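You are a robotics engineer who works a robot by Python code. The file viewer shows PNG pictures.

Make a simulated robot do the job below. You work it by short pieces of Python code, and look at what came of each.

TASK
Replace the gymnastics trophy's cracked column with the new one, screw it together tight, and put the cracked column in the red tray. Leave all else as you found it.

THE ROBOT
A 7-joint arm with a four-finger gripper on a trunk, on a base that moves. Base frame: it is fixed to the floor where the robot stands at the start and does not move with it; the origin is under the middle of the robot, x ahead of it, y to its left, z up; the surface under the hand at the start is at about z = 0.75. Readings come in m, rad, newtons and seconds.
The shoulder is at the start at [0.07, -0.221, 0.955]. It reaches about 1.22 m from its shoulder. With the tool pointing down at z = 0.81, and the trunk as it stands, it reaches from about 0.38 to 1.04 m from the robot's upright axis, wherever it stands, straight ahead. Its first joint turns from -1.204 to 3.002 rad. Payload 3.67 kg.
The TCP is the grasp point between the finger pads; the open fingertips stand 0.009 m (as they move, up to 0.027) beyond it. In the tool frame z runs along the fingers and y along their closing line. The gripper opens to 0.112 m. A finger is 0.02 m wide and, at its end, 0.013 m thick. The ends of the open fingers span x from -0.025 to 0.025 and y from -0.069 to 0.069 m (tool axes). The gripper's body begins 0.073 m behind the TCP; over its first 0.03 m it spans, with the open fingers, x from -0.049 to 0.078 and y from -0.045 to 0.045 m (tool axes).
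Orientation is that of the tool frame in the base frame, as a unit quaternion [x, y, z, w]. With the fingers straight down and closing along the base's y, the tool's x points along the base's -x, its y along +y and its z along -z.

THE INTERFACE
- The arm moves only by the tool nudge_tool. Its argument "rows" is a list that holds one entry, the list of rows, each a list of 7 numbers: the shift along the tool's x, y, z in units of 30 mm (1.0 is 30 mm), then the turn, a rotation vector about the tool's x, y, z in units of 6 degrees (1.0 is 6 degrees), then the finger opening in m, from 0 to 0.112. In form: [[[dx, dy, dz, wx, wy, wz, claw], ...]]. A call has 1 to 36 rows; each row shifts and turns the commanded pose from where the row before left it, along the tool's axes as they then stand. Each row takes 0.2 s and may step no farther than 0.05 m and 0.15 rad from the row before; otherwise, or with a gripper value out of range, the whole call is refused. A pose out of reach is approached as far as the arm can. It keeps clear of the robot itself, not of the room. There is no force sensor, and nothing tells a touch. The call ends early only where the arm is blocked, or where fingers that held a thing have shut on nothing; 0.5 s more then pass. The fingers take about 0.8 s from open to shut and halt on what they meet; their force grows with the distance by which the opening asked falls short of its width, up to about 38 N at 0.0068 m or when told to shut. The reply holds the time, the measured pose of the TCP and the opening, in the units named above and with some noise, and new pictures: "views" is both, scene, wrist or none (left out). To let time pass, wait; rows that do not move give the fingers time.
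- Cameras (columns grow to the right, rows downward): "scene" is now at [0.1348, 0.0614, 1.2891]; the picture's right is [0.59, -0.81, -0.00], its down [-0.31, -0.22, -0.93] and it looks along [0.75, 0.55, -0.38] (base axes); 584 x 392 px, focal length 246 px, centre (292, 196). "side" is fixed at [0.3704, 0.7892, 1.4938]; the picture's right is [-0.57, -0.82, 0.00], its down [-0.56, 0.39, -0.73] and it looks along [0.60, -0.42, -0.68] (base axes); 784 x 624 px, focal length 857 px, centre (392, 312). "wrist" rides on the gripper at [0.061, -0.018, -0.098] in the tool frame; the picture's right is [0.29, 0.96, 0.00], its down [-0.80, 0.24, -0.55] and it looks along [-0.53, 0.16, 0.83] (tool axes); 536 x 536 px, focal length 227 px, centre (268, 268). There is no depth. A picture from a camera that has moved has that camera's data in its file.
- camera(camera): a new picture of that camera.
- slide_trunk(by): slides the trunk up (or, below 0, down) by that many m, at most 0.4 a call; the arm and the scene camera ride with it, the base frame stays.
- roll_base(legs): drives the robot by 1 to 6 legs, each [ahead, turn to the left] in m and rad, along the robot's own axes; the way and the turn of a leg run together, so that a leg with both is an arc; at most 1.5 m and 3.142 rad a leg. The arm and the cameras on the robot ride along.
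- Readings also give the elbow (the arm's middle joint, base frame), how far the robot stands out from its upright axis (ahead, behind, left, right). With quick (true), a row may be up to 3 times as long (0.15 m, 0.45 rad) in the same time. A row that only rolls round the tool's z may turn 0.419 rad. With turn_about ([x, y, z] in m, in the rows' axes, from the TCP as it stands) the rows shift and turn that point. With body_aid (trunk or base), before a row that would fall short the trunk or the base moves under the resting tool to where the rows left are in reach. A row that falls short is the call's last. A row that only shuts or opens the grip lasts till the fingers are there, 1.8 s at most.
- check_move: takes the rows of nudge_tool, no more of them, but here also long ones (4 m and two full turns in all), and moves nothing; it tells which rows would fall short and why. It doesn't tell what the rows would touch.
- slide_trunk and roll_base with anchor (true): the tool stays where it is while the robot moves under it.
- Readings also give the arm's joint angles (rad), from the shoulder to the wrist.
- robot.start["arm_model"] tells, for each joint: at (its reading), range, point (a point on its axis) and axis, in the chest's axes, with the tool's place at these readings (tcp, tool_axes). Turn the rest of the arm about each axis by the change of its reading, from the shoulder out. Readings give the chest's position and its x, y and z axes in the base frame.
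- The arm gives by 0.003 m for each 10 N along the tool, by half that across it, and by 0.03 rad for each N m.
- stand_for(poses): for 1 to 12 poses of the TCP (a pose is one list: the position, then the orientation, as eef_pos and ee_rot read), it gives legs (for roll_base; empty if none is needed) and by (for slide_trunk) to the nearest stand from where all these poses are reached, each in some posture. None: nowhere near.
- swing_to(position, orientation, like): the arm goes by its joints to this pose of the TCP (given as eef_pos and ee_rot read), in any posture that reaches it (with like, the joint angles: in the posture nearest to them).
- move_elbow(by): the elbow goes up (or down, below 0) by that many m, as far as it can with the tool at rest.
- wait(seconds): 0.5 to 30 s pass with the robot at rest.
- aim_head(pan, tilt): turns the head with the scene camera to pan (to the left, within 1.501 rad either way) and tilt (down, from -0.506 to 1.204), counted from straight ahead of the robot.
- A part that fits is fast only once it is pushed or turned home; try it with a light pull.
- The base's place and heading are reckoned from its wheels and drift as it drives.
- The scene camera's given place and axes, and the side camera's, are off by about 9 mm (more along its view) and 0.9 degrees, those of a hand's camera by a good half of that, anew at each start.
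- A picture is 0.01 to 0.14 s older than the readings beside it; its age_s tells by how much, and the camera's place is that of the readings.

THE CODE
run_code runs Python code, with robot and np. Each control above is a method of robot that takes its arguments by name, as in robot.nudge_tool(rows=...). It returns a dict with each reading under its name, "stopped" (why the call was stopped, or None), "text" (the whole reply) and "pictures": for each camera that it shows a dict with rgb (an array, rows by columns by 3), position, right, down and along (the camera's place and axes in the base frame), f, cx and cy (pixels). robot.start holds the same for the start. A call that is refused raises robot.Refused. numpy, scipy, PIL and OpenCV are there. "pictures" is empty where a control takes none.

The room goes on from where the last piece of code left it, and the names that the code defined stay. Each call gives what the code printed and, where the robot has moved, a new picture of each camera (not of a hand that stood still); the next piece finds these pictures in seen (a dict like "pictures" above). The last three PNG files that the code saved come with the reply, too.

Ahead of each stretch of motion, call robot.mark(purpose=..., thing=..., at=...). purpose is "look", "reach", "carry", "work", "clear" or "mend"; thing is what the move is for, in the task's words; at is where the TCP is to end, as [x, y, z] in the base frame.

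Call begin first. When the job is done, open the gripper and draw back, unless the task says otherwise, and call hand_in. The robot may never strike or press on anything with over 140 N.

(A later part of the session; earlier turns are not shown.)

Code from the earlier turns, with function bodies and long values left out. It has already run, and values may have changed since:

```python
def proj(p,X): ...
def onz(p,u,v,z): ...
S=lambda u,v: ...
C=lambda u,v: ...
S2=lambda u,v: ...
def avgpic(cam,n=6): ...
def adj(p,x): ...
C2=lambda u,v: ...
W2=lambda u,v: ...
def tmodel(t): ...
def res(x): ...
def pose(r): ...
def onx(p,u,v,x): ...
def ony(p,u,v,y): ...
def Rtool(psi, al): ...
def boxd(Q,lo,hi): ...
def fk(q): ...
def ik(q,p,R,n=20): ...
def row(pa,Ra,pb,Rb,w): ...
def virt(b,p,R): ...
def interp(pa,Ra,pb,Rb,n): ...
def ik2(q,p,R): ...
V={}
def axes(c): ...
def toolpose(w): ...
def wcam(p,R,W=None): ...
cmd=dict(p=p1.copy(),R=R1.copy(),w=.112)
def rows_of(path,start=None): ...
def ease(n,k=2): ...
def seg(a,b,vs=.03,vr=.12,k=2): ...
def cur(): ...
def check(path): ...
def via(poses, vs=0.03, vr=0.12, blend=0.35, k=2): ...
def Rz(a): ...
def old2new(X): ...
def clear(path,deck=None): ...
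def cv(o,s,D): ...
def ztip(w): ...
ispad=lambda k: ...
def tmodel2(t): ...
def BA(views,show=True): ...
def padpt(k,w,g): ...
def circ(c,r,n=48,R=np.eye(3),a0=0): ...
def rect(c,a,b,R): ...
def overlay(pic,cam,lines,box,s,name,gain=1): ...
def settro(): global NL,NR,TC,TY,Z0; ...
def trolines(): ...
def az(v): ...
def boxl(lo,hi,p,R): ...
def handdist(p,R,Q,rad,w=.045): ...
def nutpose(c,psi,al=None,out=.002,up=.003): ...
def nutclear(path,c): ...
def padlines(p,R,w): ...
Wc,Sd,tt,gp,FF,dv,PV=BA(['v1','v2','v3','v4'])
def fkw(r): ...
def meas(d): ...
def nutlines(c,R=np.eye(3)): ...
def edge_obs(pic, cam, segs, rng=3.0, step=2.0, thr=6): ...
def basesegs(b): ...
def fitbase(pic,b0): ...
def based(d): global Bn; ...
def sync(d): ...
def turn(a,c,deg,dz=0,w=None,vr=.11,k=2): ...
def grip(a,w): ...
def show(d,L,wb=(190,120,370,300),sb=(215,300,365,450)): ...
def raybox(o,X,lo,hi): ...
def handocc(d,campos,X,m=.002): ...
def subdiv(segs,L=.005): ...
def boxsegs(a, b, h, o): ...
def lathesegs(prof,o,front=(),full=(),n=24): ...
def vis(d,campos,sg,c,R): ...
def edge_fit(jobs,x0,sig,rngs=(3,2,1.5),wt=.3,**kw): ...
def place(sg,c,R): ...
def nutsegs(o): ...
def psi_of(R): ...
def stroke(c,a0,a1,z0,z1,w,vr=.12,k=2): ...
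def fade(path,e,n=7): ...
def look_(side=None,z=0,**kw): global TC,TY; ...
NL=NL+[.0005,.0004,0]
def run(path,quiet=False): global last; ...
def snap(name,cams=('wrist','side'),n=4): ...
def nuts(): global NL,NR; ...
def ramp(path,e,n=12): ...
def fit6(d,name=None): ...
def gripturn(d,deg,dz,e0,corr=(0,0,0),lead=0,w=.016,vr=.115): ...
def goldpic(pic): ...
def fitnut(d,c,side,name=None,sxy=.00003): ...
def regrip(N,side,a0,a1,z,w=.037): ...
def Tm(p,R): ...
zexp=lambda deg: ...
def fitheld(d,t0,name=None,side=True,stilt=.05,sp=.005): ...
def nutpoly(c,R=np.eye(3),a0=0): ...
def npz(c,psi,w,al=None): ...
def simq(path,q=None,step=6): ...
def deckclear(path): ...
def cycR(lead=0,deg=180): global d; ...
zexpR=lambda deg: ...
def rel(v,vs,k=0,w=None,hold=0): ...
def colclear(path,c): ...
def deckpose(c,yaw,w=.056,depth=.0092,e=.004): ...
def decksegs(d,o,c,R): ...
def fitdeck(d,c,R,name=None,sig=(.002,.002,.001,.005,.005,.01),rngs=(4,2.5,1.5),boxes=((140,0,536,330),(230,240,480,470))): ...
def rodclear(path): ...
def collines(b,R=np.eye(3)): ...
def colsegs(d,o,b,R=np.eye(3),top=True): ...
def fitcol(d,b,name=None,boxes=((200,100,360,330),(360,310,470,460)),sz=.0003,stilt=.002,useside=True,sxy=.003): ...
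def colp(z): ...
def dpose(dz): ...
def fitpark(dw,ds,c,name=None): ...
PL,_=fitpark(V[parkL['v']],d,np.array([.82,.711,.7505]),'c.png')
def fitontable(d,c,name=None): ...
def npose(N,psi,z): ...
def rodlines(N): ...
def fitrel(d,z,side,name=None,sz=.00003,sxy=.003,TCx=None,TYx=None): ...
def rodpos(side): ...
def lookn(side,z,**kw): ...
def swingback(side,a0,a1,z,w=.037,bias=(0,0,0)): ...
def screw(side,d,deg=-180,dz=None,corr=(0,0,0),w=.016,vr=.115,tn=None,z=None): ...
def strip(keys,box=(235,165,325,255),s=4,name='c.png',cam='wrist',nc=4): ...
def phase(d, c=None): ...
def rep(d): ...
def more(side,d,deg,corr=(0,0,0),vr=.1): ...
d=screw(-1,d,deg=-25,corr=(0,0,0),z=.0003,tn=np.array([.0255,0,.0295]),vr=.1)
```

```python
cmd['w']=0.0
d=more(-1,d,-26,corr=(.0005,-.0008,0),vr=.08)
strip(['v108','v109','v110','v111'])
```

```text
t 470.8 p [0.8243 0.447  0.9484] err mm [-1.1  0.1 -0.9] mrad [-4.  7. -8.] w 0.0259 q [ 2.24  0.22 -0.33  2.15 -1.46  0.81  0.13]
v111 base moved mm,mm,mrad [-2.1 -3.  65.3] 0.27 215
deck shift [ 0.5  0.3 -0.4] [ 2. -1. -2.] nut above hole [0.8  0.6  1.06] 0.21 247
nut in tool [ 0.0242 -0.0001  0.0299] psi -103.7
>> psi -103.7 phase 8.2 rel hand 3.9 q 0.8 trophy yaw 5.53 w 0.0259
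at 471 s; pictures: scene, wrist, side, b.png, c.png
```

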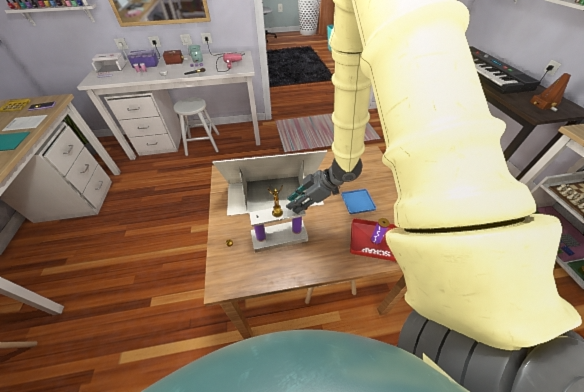

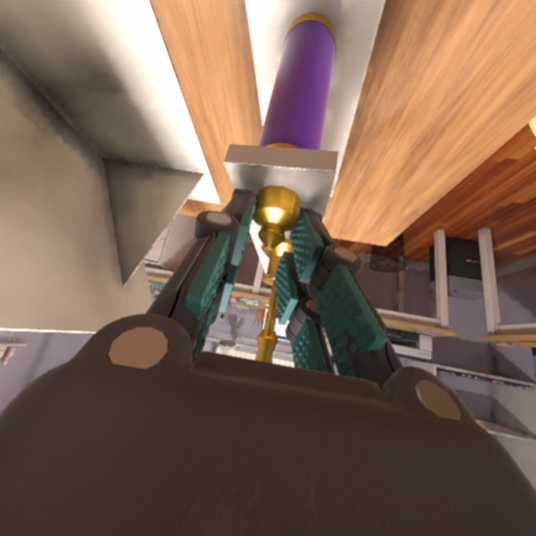

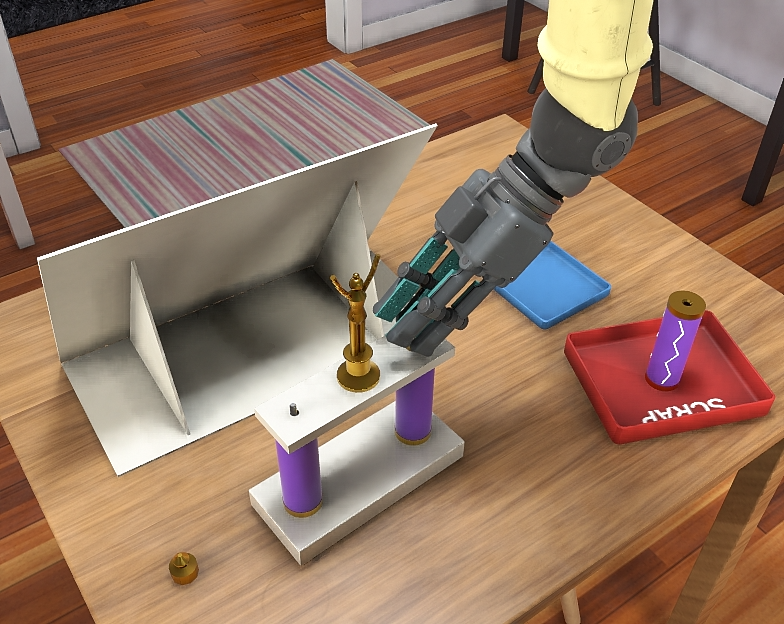

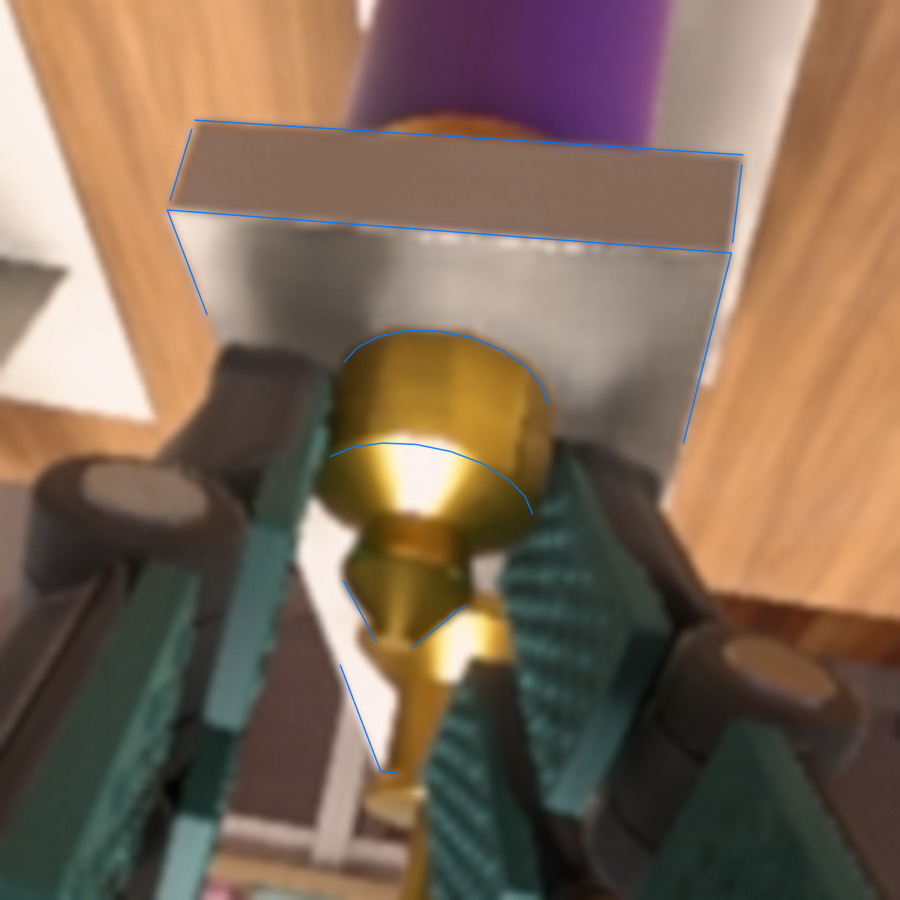

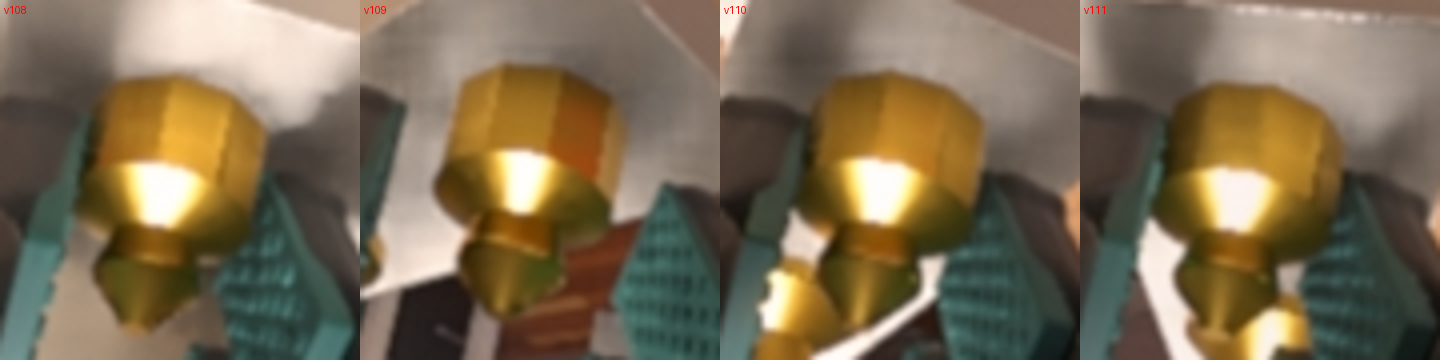

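```python
d=more(-1,d,-28,corr=(.0005,0,.0005),vr=.08)
strip(['v109','v110','v111','v112'])
```

```text
t 472.6 p [0.8258 0.4471 0.9491] err mm [0.9 0.6 0.3] mrad [-2.  3. 12.] w 0.0259 q [ 2.25  0.19 -0.28  2.29 -0.88  0.8   0.05]
v112 base moved mm,mm,mrad [-1.9 -3.  65.5] 0.28 213
deck shift [ 1.4 -0.1  0. ] [ 1. -0. -1.] nut above hole [0.8  0.6  0.96] 0.28 328
nut in tool [ 0.0254 -0.0001  0.0299] psi -131.1
>> psi -131.1 phase 10.2 rel hand -2.7 q 0.93 trophy yaw 5.54 w 0.0259
at 473 s; pictures: scene, wrist, side, b.png, c.png
```

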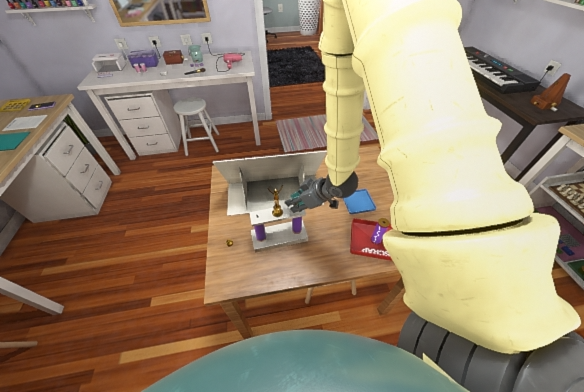

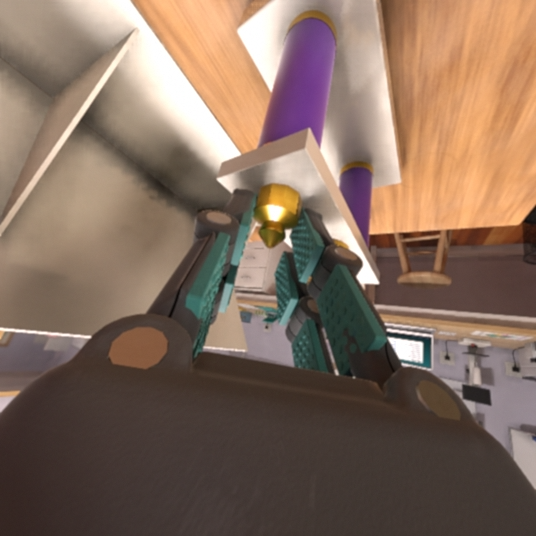

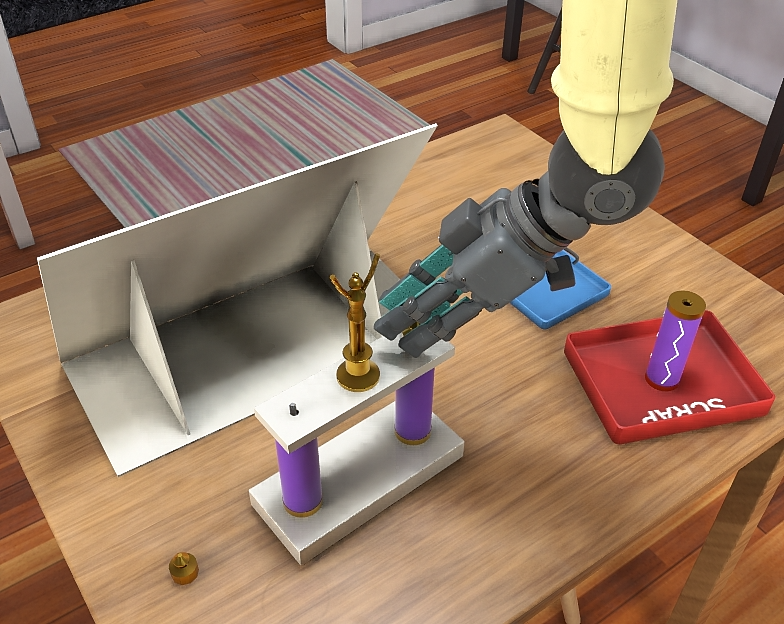

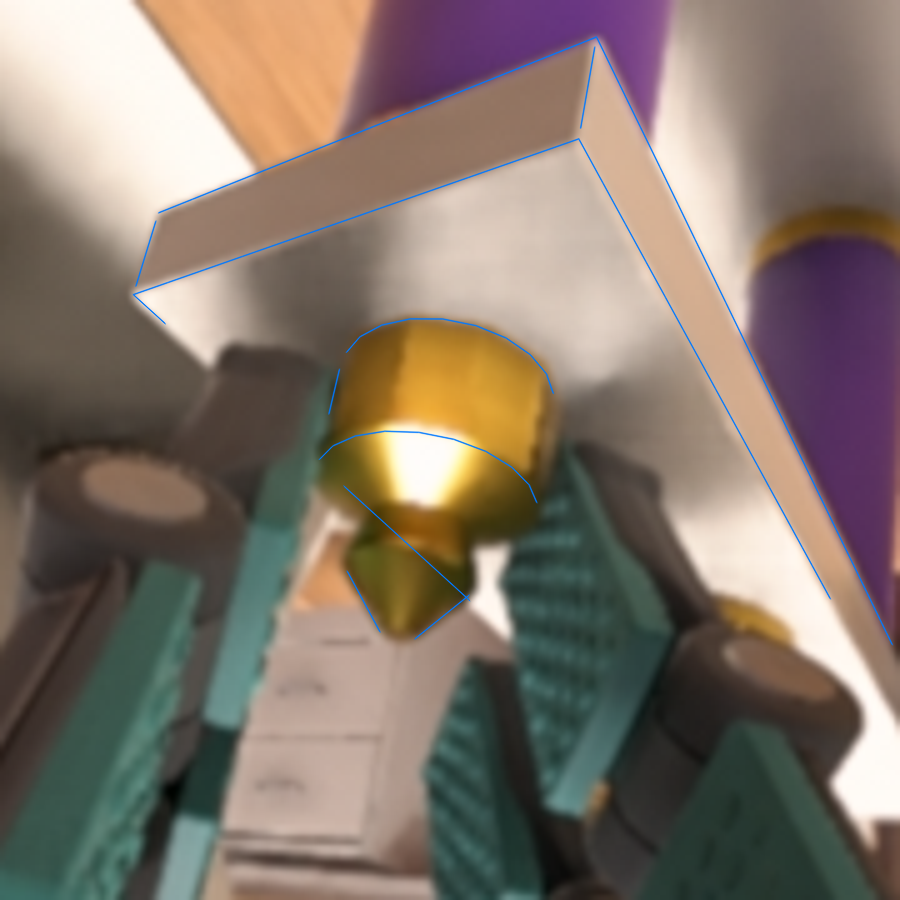

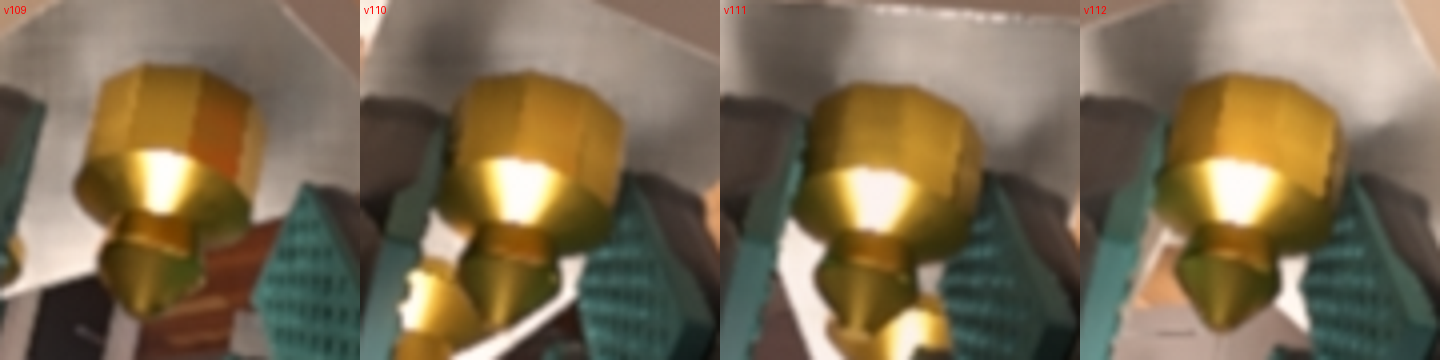

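```python
robot.mark(purpose="work",thing="light pull on the right finial nut",at=[float(x) for x in cmd['p']+[0,0,.0018]])
run(rel([0,0,.0018],.001))
d=lookn(-1,.0003,name='b.png');rep(d);fit6(d)
```

```text
t 473.1 p [0.8265 0.447  0.9496] err mm [ 0.3  0.1 -1.7] mrad [ 0.  0. -5.] w 0.0259 q [ 2.25  0.19 -0.28  2.29 -0.87  0.8   0.05]
v113 base moved mm,mm,mrad [-1.8 -3.1 65.2] 0.22 212
deck shift [ 1.6 -0.1  0. ] [ 1. -0. -1.] nut above hole [0.8  0.6  0.96] 0.25 325
nut in tool [ 0.0255 -0.0001  0.03  ] psi -131.4
>> psi -131.4 phase 10.3 rel hand -2.2 q 0.94 trophy yaw 5.52 w 0.0259
fit6 [ 0.9 -0.2  0.1  1.2 -0.6 -2.2] 0.14 633
at 473 s; pictures: scene, wrist, side, b.png
```

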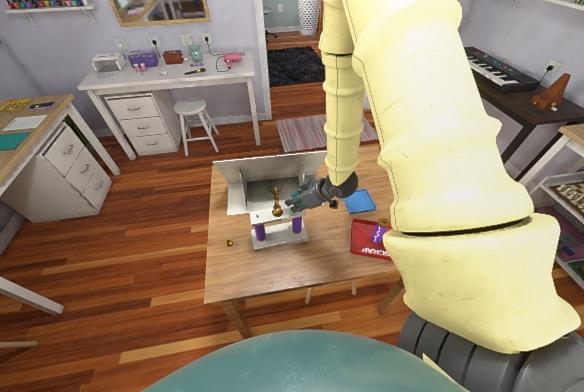

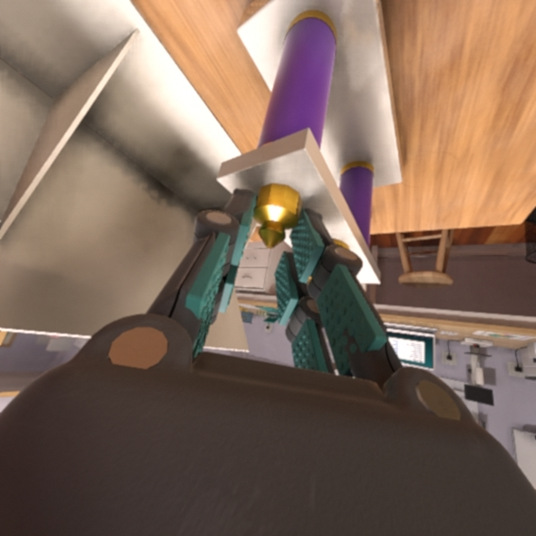

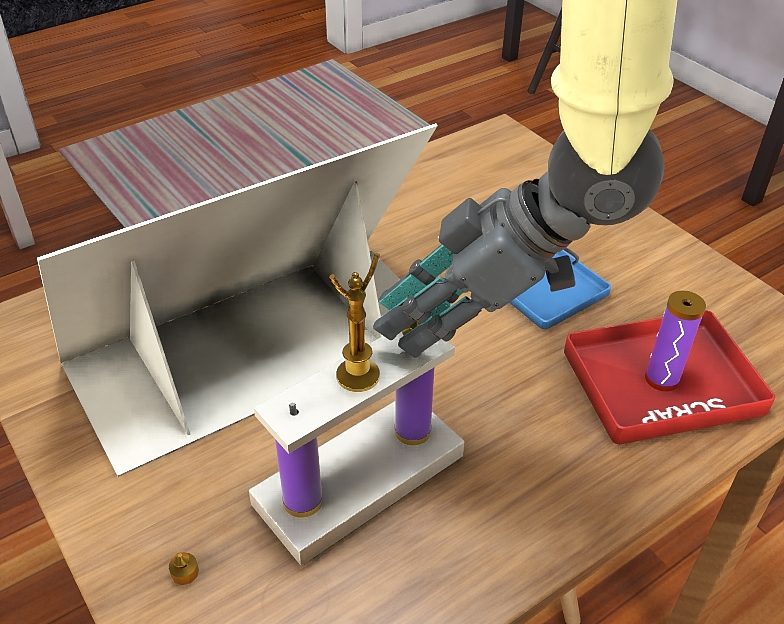

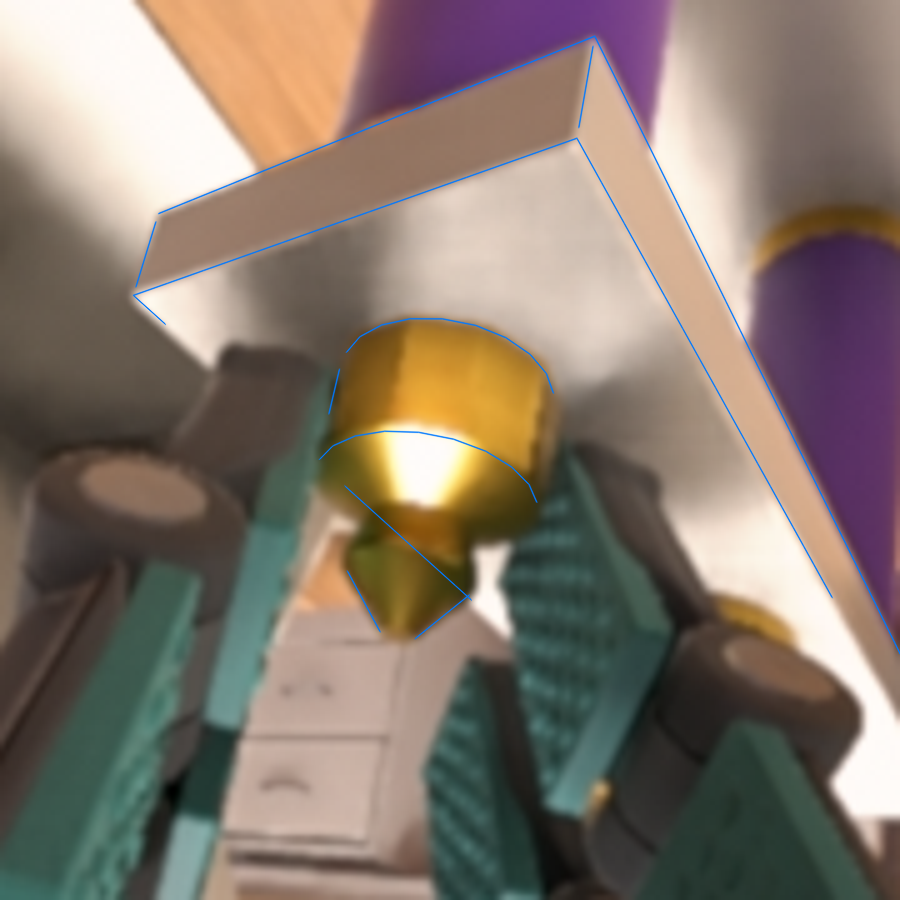

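```python
nuts()
print(phase(V['v30'],PL))
a=cur();a1=(a[0],a[1],.040)
o=np.array([np.cos(np.radians(229)),np.sin(np.radians(229)),0])
PSG=194
b=(a[0]+o*.022+[0,0,.034],Rtool(224,38),.040)
g0=npz(PL,PSG,.040)
pre=(g0[0]+[-.008,-.002,.022],g0[1],.040)
pth=[a1]+via([a1,b,((.735,.45,.975),Rtool(200,22),.04),((.728,.63,.94),Rtool(186,22),.04),(g0[0]+[-.025,-.004,.065],g0[1],.04),pre],vs=.03,vr=.1)
print(len(pth),check(pth)['text'][:400]);print(clear(pth),deckclear(pth[3:]),nutclear(pth,rodpos(-1)),nutclear(pth,PL),colclear(pth,np.r_[NL[:2],.775]))
print([round(deckclear([q]),3) for q in pth])
```

```text
(np.float64(4.114776750159368), np.float64(0.9419520470550464))
21 every row is in reach
(np.float64(0.0091), np.float64(0.1404)) 0.0097 0.0068 0.0125 0.0268
[np.float64(0.004), np.float64(0.012), np.float64(0.028), np.float64(0.038), np.float64(0.036), np.float64(0.039), np.float64(0.046), np.float64(0.05), np.float64(0.048), np.float64(0.042), np.float64(0.037), np.float64(0.032), np.float64(0.027), np.float64(0.015), np.float64(0.01), np.float64(0.022), np.float64(0.033), np.float64(0.046), np.float64(0.047), np.float64(0.046), np.float64(0.045)]
at 473 s; pictures: scene, wrist, side
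```

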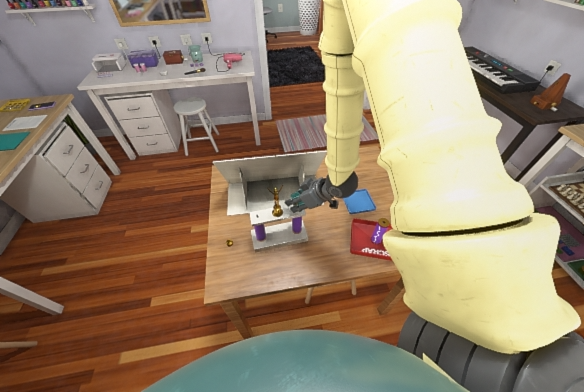

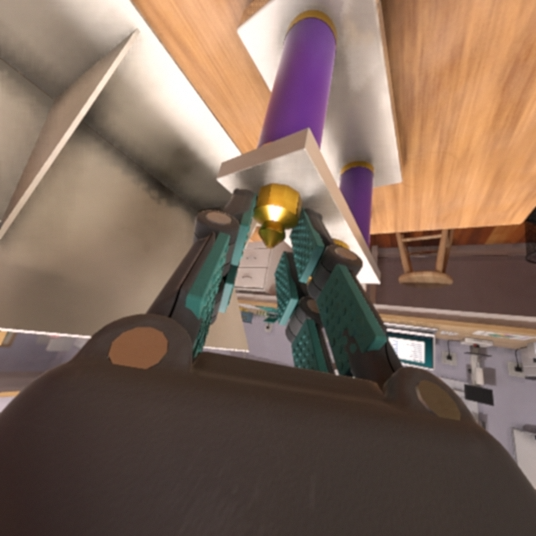

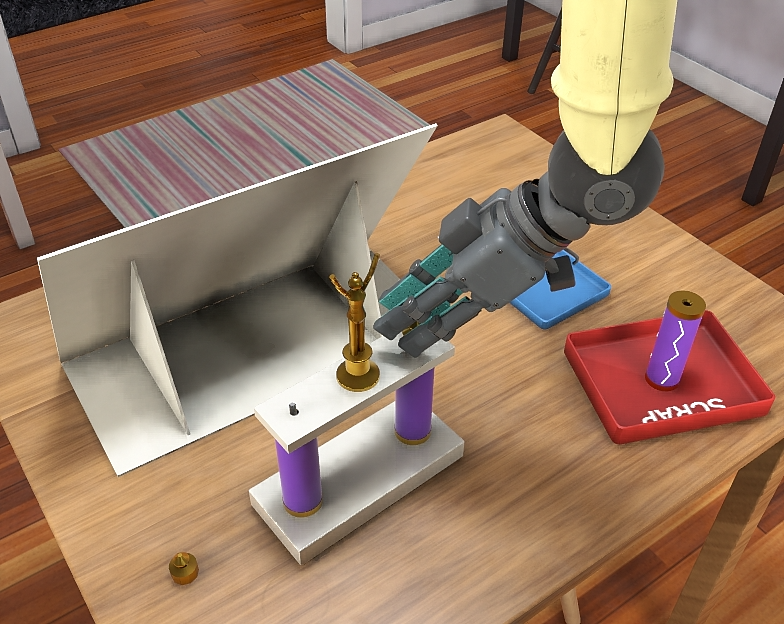

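```python
PSG=167
b=(a[0]+o*.03+[0,0,.030],Rtool(226,40),.040)
g0=npz(PL,PSG,.040)
pre=(g0[0]+[-.008,.002,.022],g0[1],.040)
pth=[a1]+via([a1,b,((.73,.44,.975),Rtool(202,22),.04),((.722,.645,.95),Rtool(180,22),.04),(g0[0]+[-.025,.005,.065],g0[1],.04),pre],vs=.03,vr=.1)
txt=check(pth)['text'];print(len(pth),txt[:400]);print(clear(pth),deckclear(pth[3:]),nutclear(pth,rodpos(-1)),nutclear(pth,PL),colclear(pth,np.r_[NL[:2],.775]))
print([float(clear([q])[0]) for q in pth])
assert 'every row' in txt and clear(pth)[0]>.009 and deckclear(pth[3:])>.02
robot.mark(purpose="clear",thing="right finial nut",at=[float(x) for x in b[0]])
run(pth[:1])
robot.mark(purpose="reach",thing="left finial nut on the table",at=[float(x) for x in g0[0]])
run(pth[1:])
d=look_()
c,hp=fitpark(d,V['v113'],PL,'b.png')
```

```text
22 every row is in reach
(np.float64(0.0091), np.float64(0.1404)) 0.0201 0.0068 0.0124 0.0402
[0.0091, 0.0149, 0.0255, 0.0342, 0.0378, 0.044, 0.0516, 0.0562, 0.0539, 0.048, 0.0411, 0.0424, 0.055, 0.0721, 0.0877, 0.0996, 0.1103, 0.1206, 0.1343, 0.144, 0.1452, 0.1449]
t 473.7 p [0.8272 0.4462 0.9512] err mm [ 0.8 -0.5  1.7] mrad [-1. -7. -9.] w 0.04 q [ 2.25  0.18 -0.28  2.29 -0.86  0.81  0.04]
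t 480.3 p [0.8096 0.713  0.8106] err mm [-0.   0.  -1.5] mrad [-3.  4.  3.] w 0.04 q [ 1.89 -0.15  0.38  1.91  1.01  0.95 -0.26]
v114 base moved mm,mm,mrad [-2.1 -2.4 68.2] 0.26 215
finial [0.8177 0.7108 0.7507] hand adj [-0.5763  0.4378 -0.5692] in tool [0.0313 0.0006 0.0509] 0.31 202
at 480 s; pictures: scene, wrist, side, b.png
```

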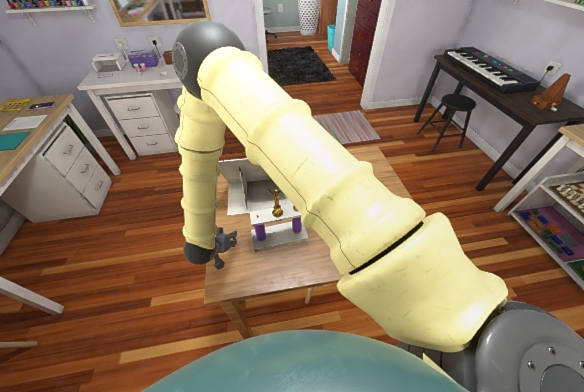

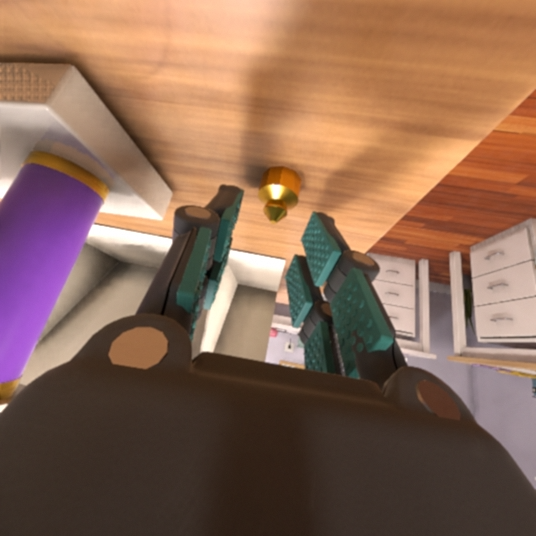

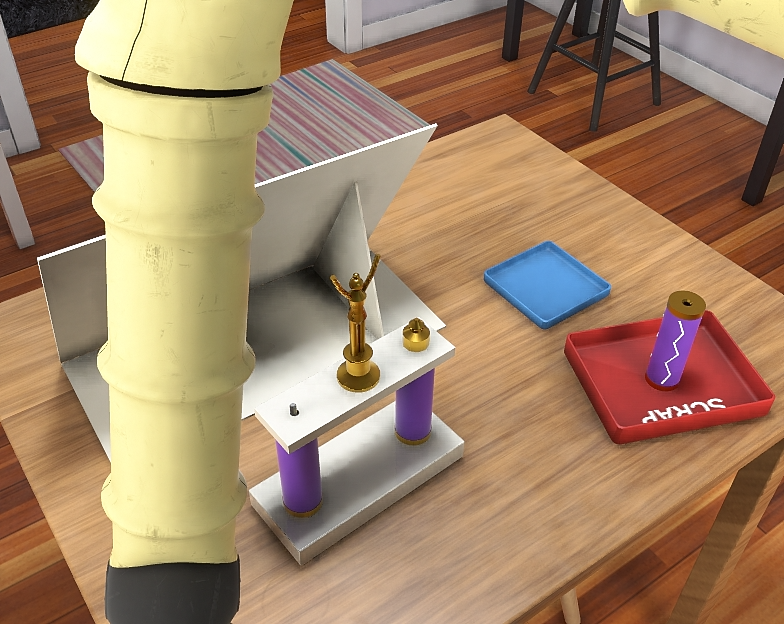

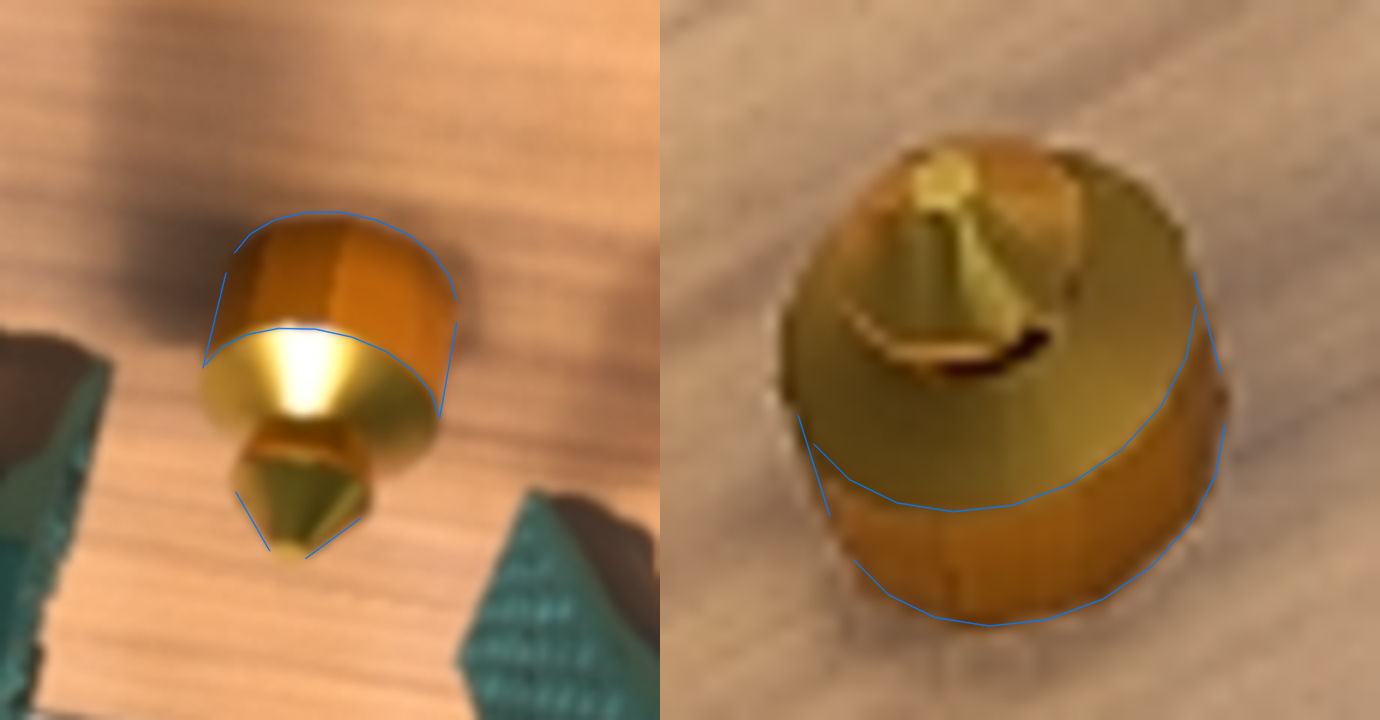

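```python
t=d['R'].T@(c-hp);mv=d['R']@(t-np.array([.0252,0,.0298]));print(mv,phase(d,c))
run(rel(mv,.006,k=2,w=.036))
d=look_();t=fitontable(d,c,'b.png')
```

```text
[ 0.0088 -0.0014 -0.0201] (np.float64(2.515836554992939), np.float64(0.9401755622172563))
t 481.7 p [0.8164 0.7119 0.7926] err mm [-2.2  1.5  2.3] mrad [ 0.  1. -0.] w 0.0368 q [ 1.86 -0.15  0.37  1.88  0.99  0.94 -0.26]
v115 base moved mm,mm,mrad [-2.1 -2.4 68.4] 0.23 212
finial [0.8184 0.7111 0.7507] in tool [0.0257 0.0007 0.0332] 0.28 145
at 482 s; pictures: scene, wrist, side, b.png
```

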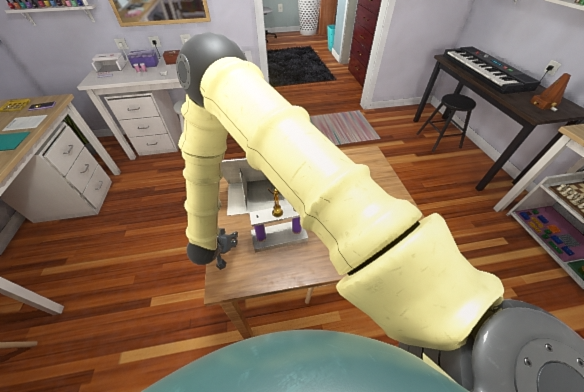

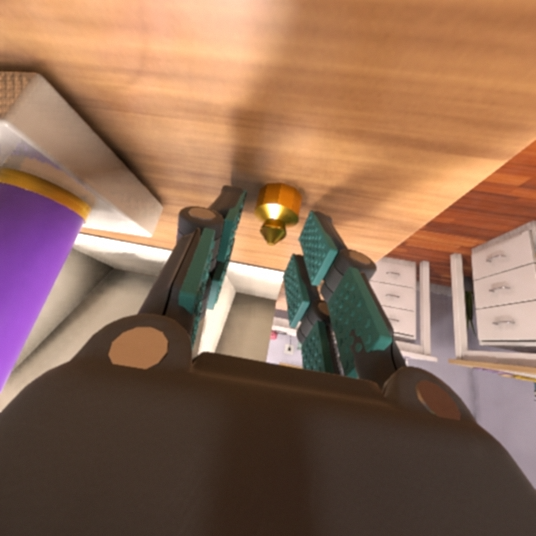

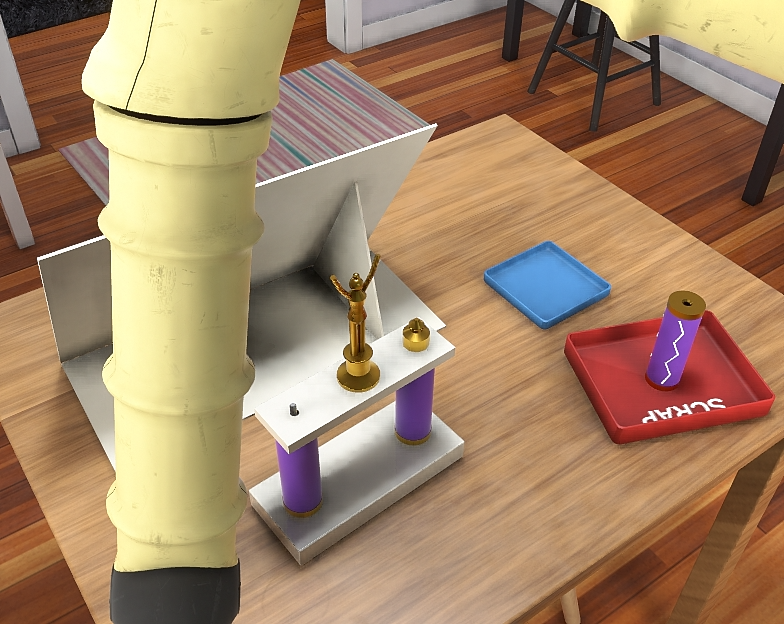

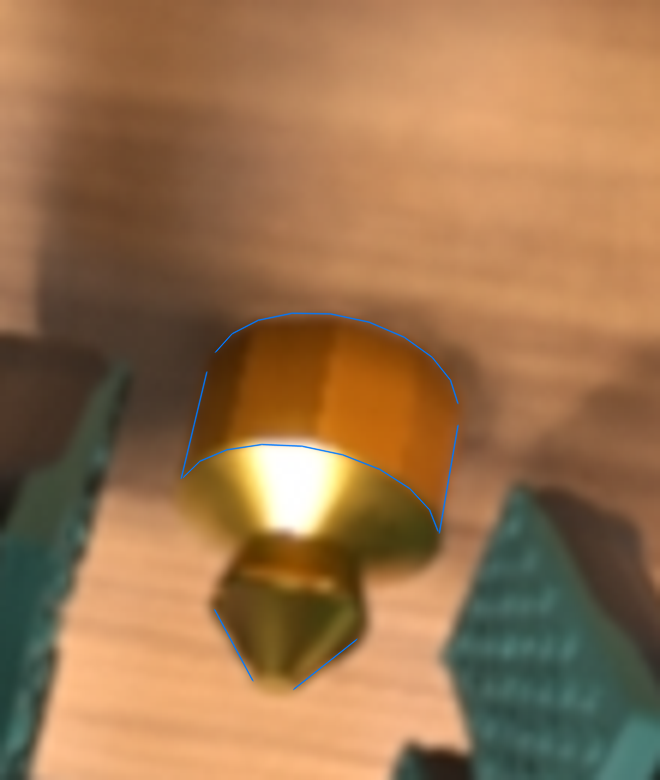

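```python
mv=d['R']@(t-np.array([.0253,0,.0298]))
g=[(cmd['p']+mv,cmd['R'],.032)];g+=[g[-1]];g+=grip(g[-1],.016);run(g)
d=look_();t=fitontable(d,c,None);cc,Rn=fitheld(d,t,'b.png',sp=.001)
nk=np.array([t[0],0,t[2]]);print(nk)
N=rodpos(1);print(N)
a=cur();top=npose(N,188,.024)
pth=via([a,(a[0]+[0,0,.03],a[1],.016),(np.array([.812,.69,.975]),Rtool(178,40),.016),(top[0]+[0,.012,.008],top[1],.016),top],vs=.025,vr=.1)
print(len(pth),check(pth)['text'][:300],clear(pth),deckclear(pth));print([((p+R@nk-N)*1e3).round(0).tolist() for p,R,w in pth])
u=proj(Sd,N).astype(int);overlay(d['side'],Sd,rodlines(N),(u[0]-20,u[1]-25,u[0]+20,u[1]+15),16,'c.png')
```

```text
t 482.7 p [0.8182 0.7117 0.7897] err mm [-0.6  0.5 -0.1] mrad [-0.  2.  1.] w 0.0254 q [ 1.86 -0.15  0.36  1.87  0.99  0.94 -0.26]
v116 base moved mm,mm,mrad [-2.1 -2.4 68.4] 0.25 215
finial [0.8178 0.7112 0.7507] in tool [ 0.025  -0.      0.0295] 0.29 121
nut in tool [0.0251 0.     0.0293] tilt [ 0.002 -0.017] corner out,up mm 1.3 1.8 0.32 110 1
[0.025  0.     0.0295]
[0.8108 0.5861 0.9092]
14 every row is in reach (np.float64(0.0154), np.float64(0.1446)) 0.0158
[[7.0, 125.0, -151.0], [7.0, 125.0, -135.0], [6.0, 123.0, -111.0], [5.0, 120.0, -88.0], [4.0, 116.0, -65.0], [4.0, 113.0, -41.0], [3.0, 110.0, -18.0], [2.0, 106.0, 5.0], [1.0, 92.0, 24.0], [1.0, 69.0, 29.0], [0.0, 45.0, 30.0], [0.0, 22.0, 31.0], [0.0, 7.0, 28.0], [0.0, 0.0, 24.0]]
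at 483 s; pictures: scene, wrist, side, b.png, c.png
```

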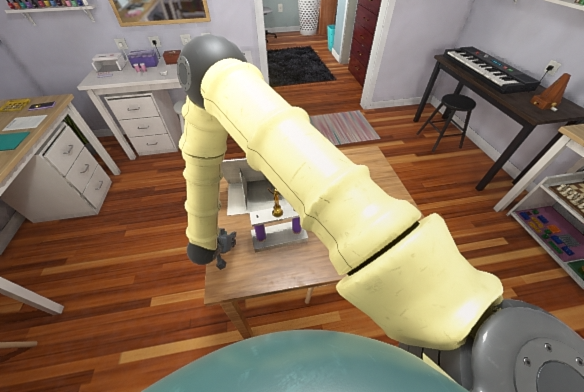

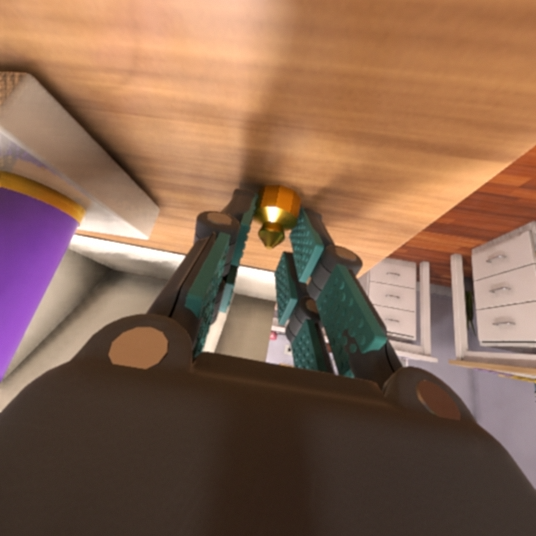

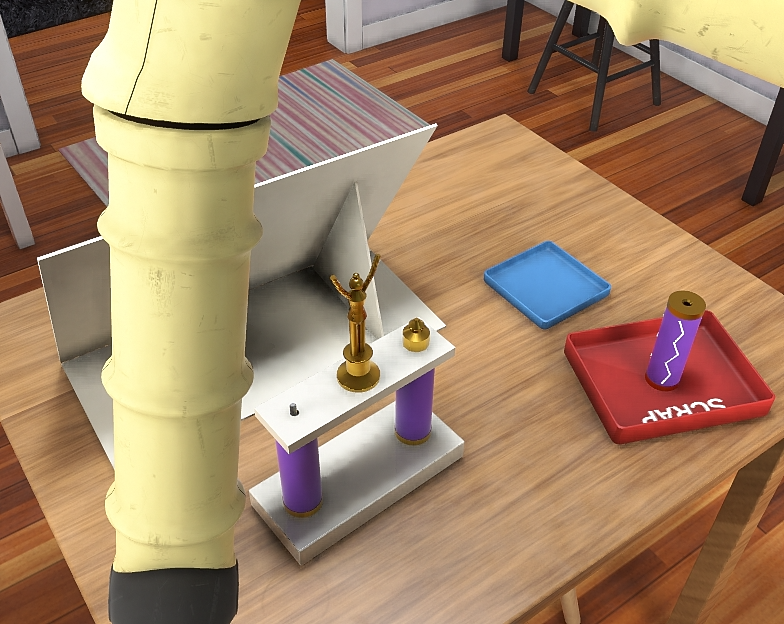

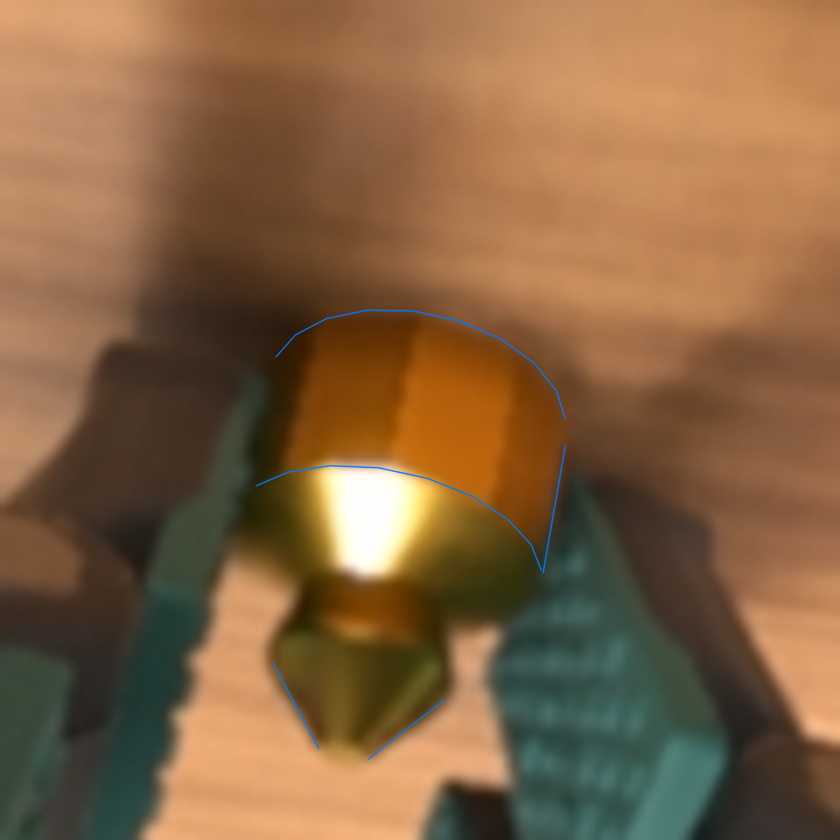

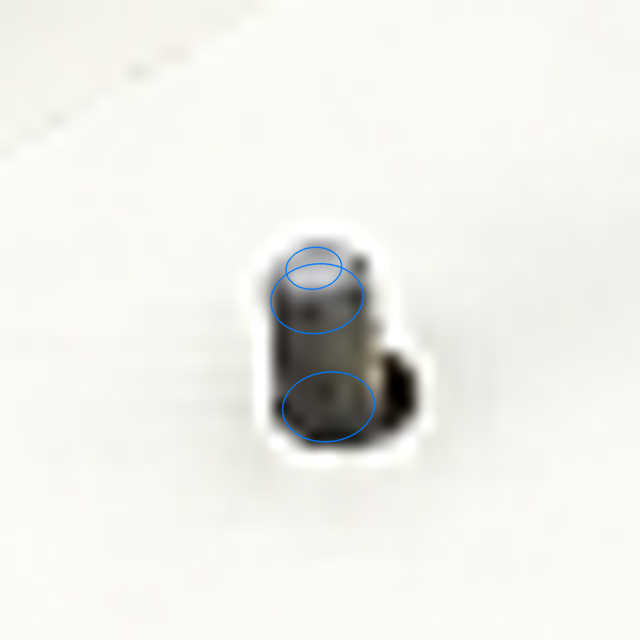

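```python
top=npose(N,188,.020)
pth=via([a,(a[0]+[0,0,.03],a[1],.016),(np.array([.812,.69,.98]),Rtool(178,40),.016),(top[0]+[0,.002,.014],top[1],.016)],vs=.025,vr=.1)
pth+=seg(pth[-1],top,vs=.004,k=1)
print(len(pth),check(pth)['text'][:300],clear(pth),deckclear(pth))
robot.mark(purpose="carry",thing="left finial nut onto its rod",at=[float(x) for x in npose(N,188,.0035)[0]])
run(pth)
d=look_();N=rodpos(1)
c,Rn=fitheld(d,nk,None,sp=.001);print((c-N)*1e3,(d['p']+d['R']@nk-N)*1e3)
x=fitrel(d,(c-N)[2],1,'b.png')
show(d,rodlines(N))
```

```text
19 every row is in reach (np.float64(0.0151), np.float64(0.1437)) 0.0124
t 486.8 p [0.8101 0.5879 0.9677] err mm [-0.9  1.8 -0.2] mrad [-1.  2.  1.] w 0.0254 q [ 2.24  0.15  0.27  2.32  0.53  0.86 -0.37]
v117 base moved mm,mm,mrad [-2.  -2.8 68.5] 0.26 215
nut in tool [ 0.0243 -0.0001  0.0301] tilt [ 0.014 -0.05 ] corner out,up mm 2.6 1.9 0.29 106 1
[ 0.3557  1.5825 19.7639] [-0.6265  1.5637 19.6909]
v117 deck shift [ 1.7 -0.8  0.6] [-2. -4. -9.] nut rel hole [-1.29  1.75 19.76] [ 0.007 -0.007] 0.12 636
at 487 s; pictures: scene, wrist, side, b.png, a.png
```

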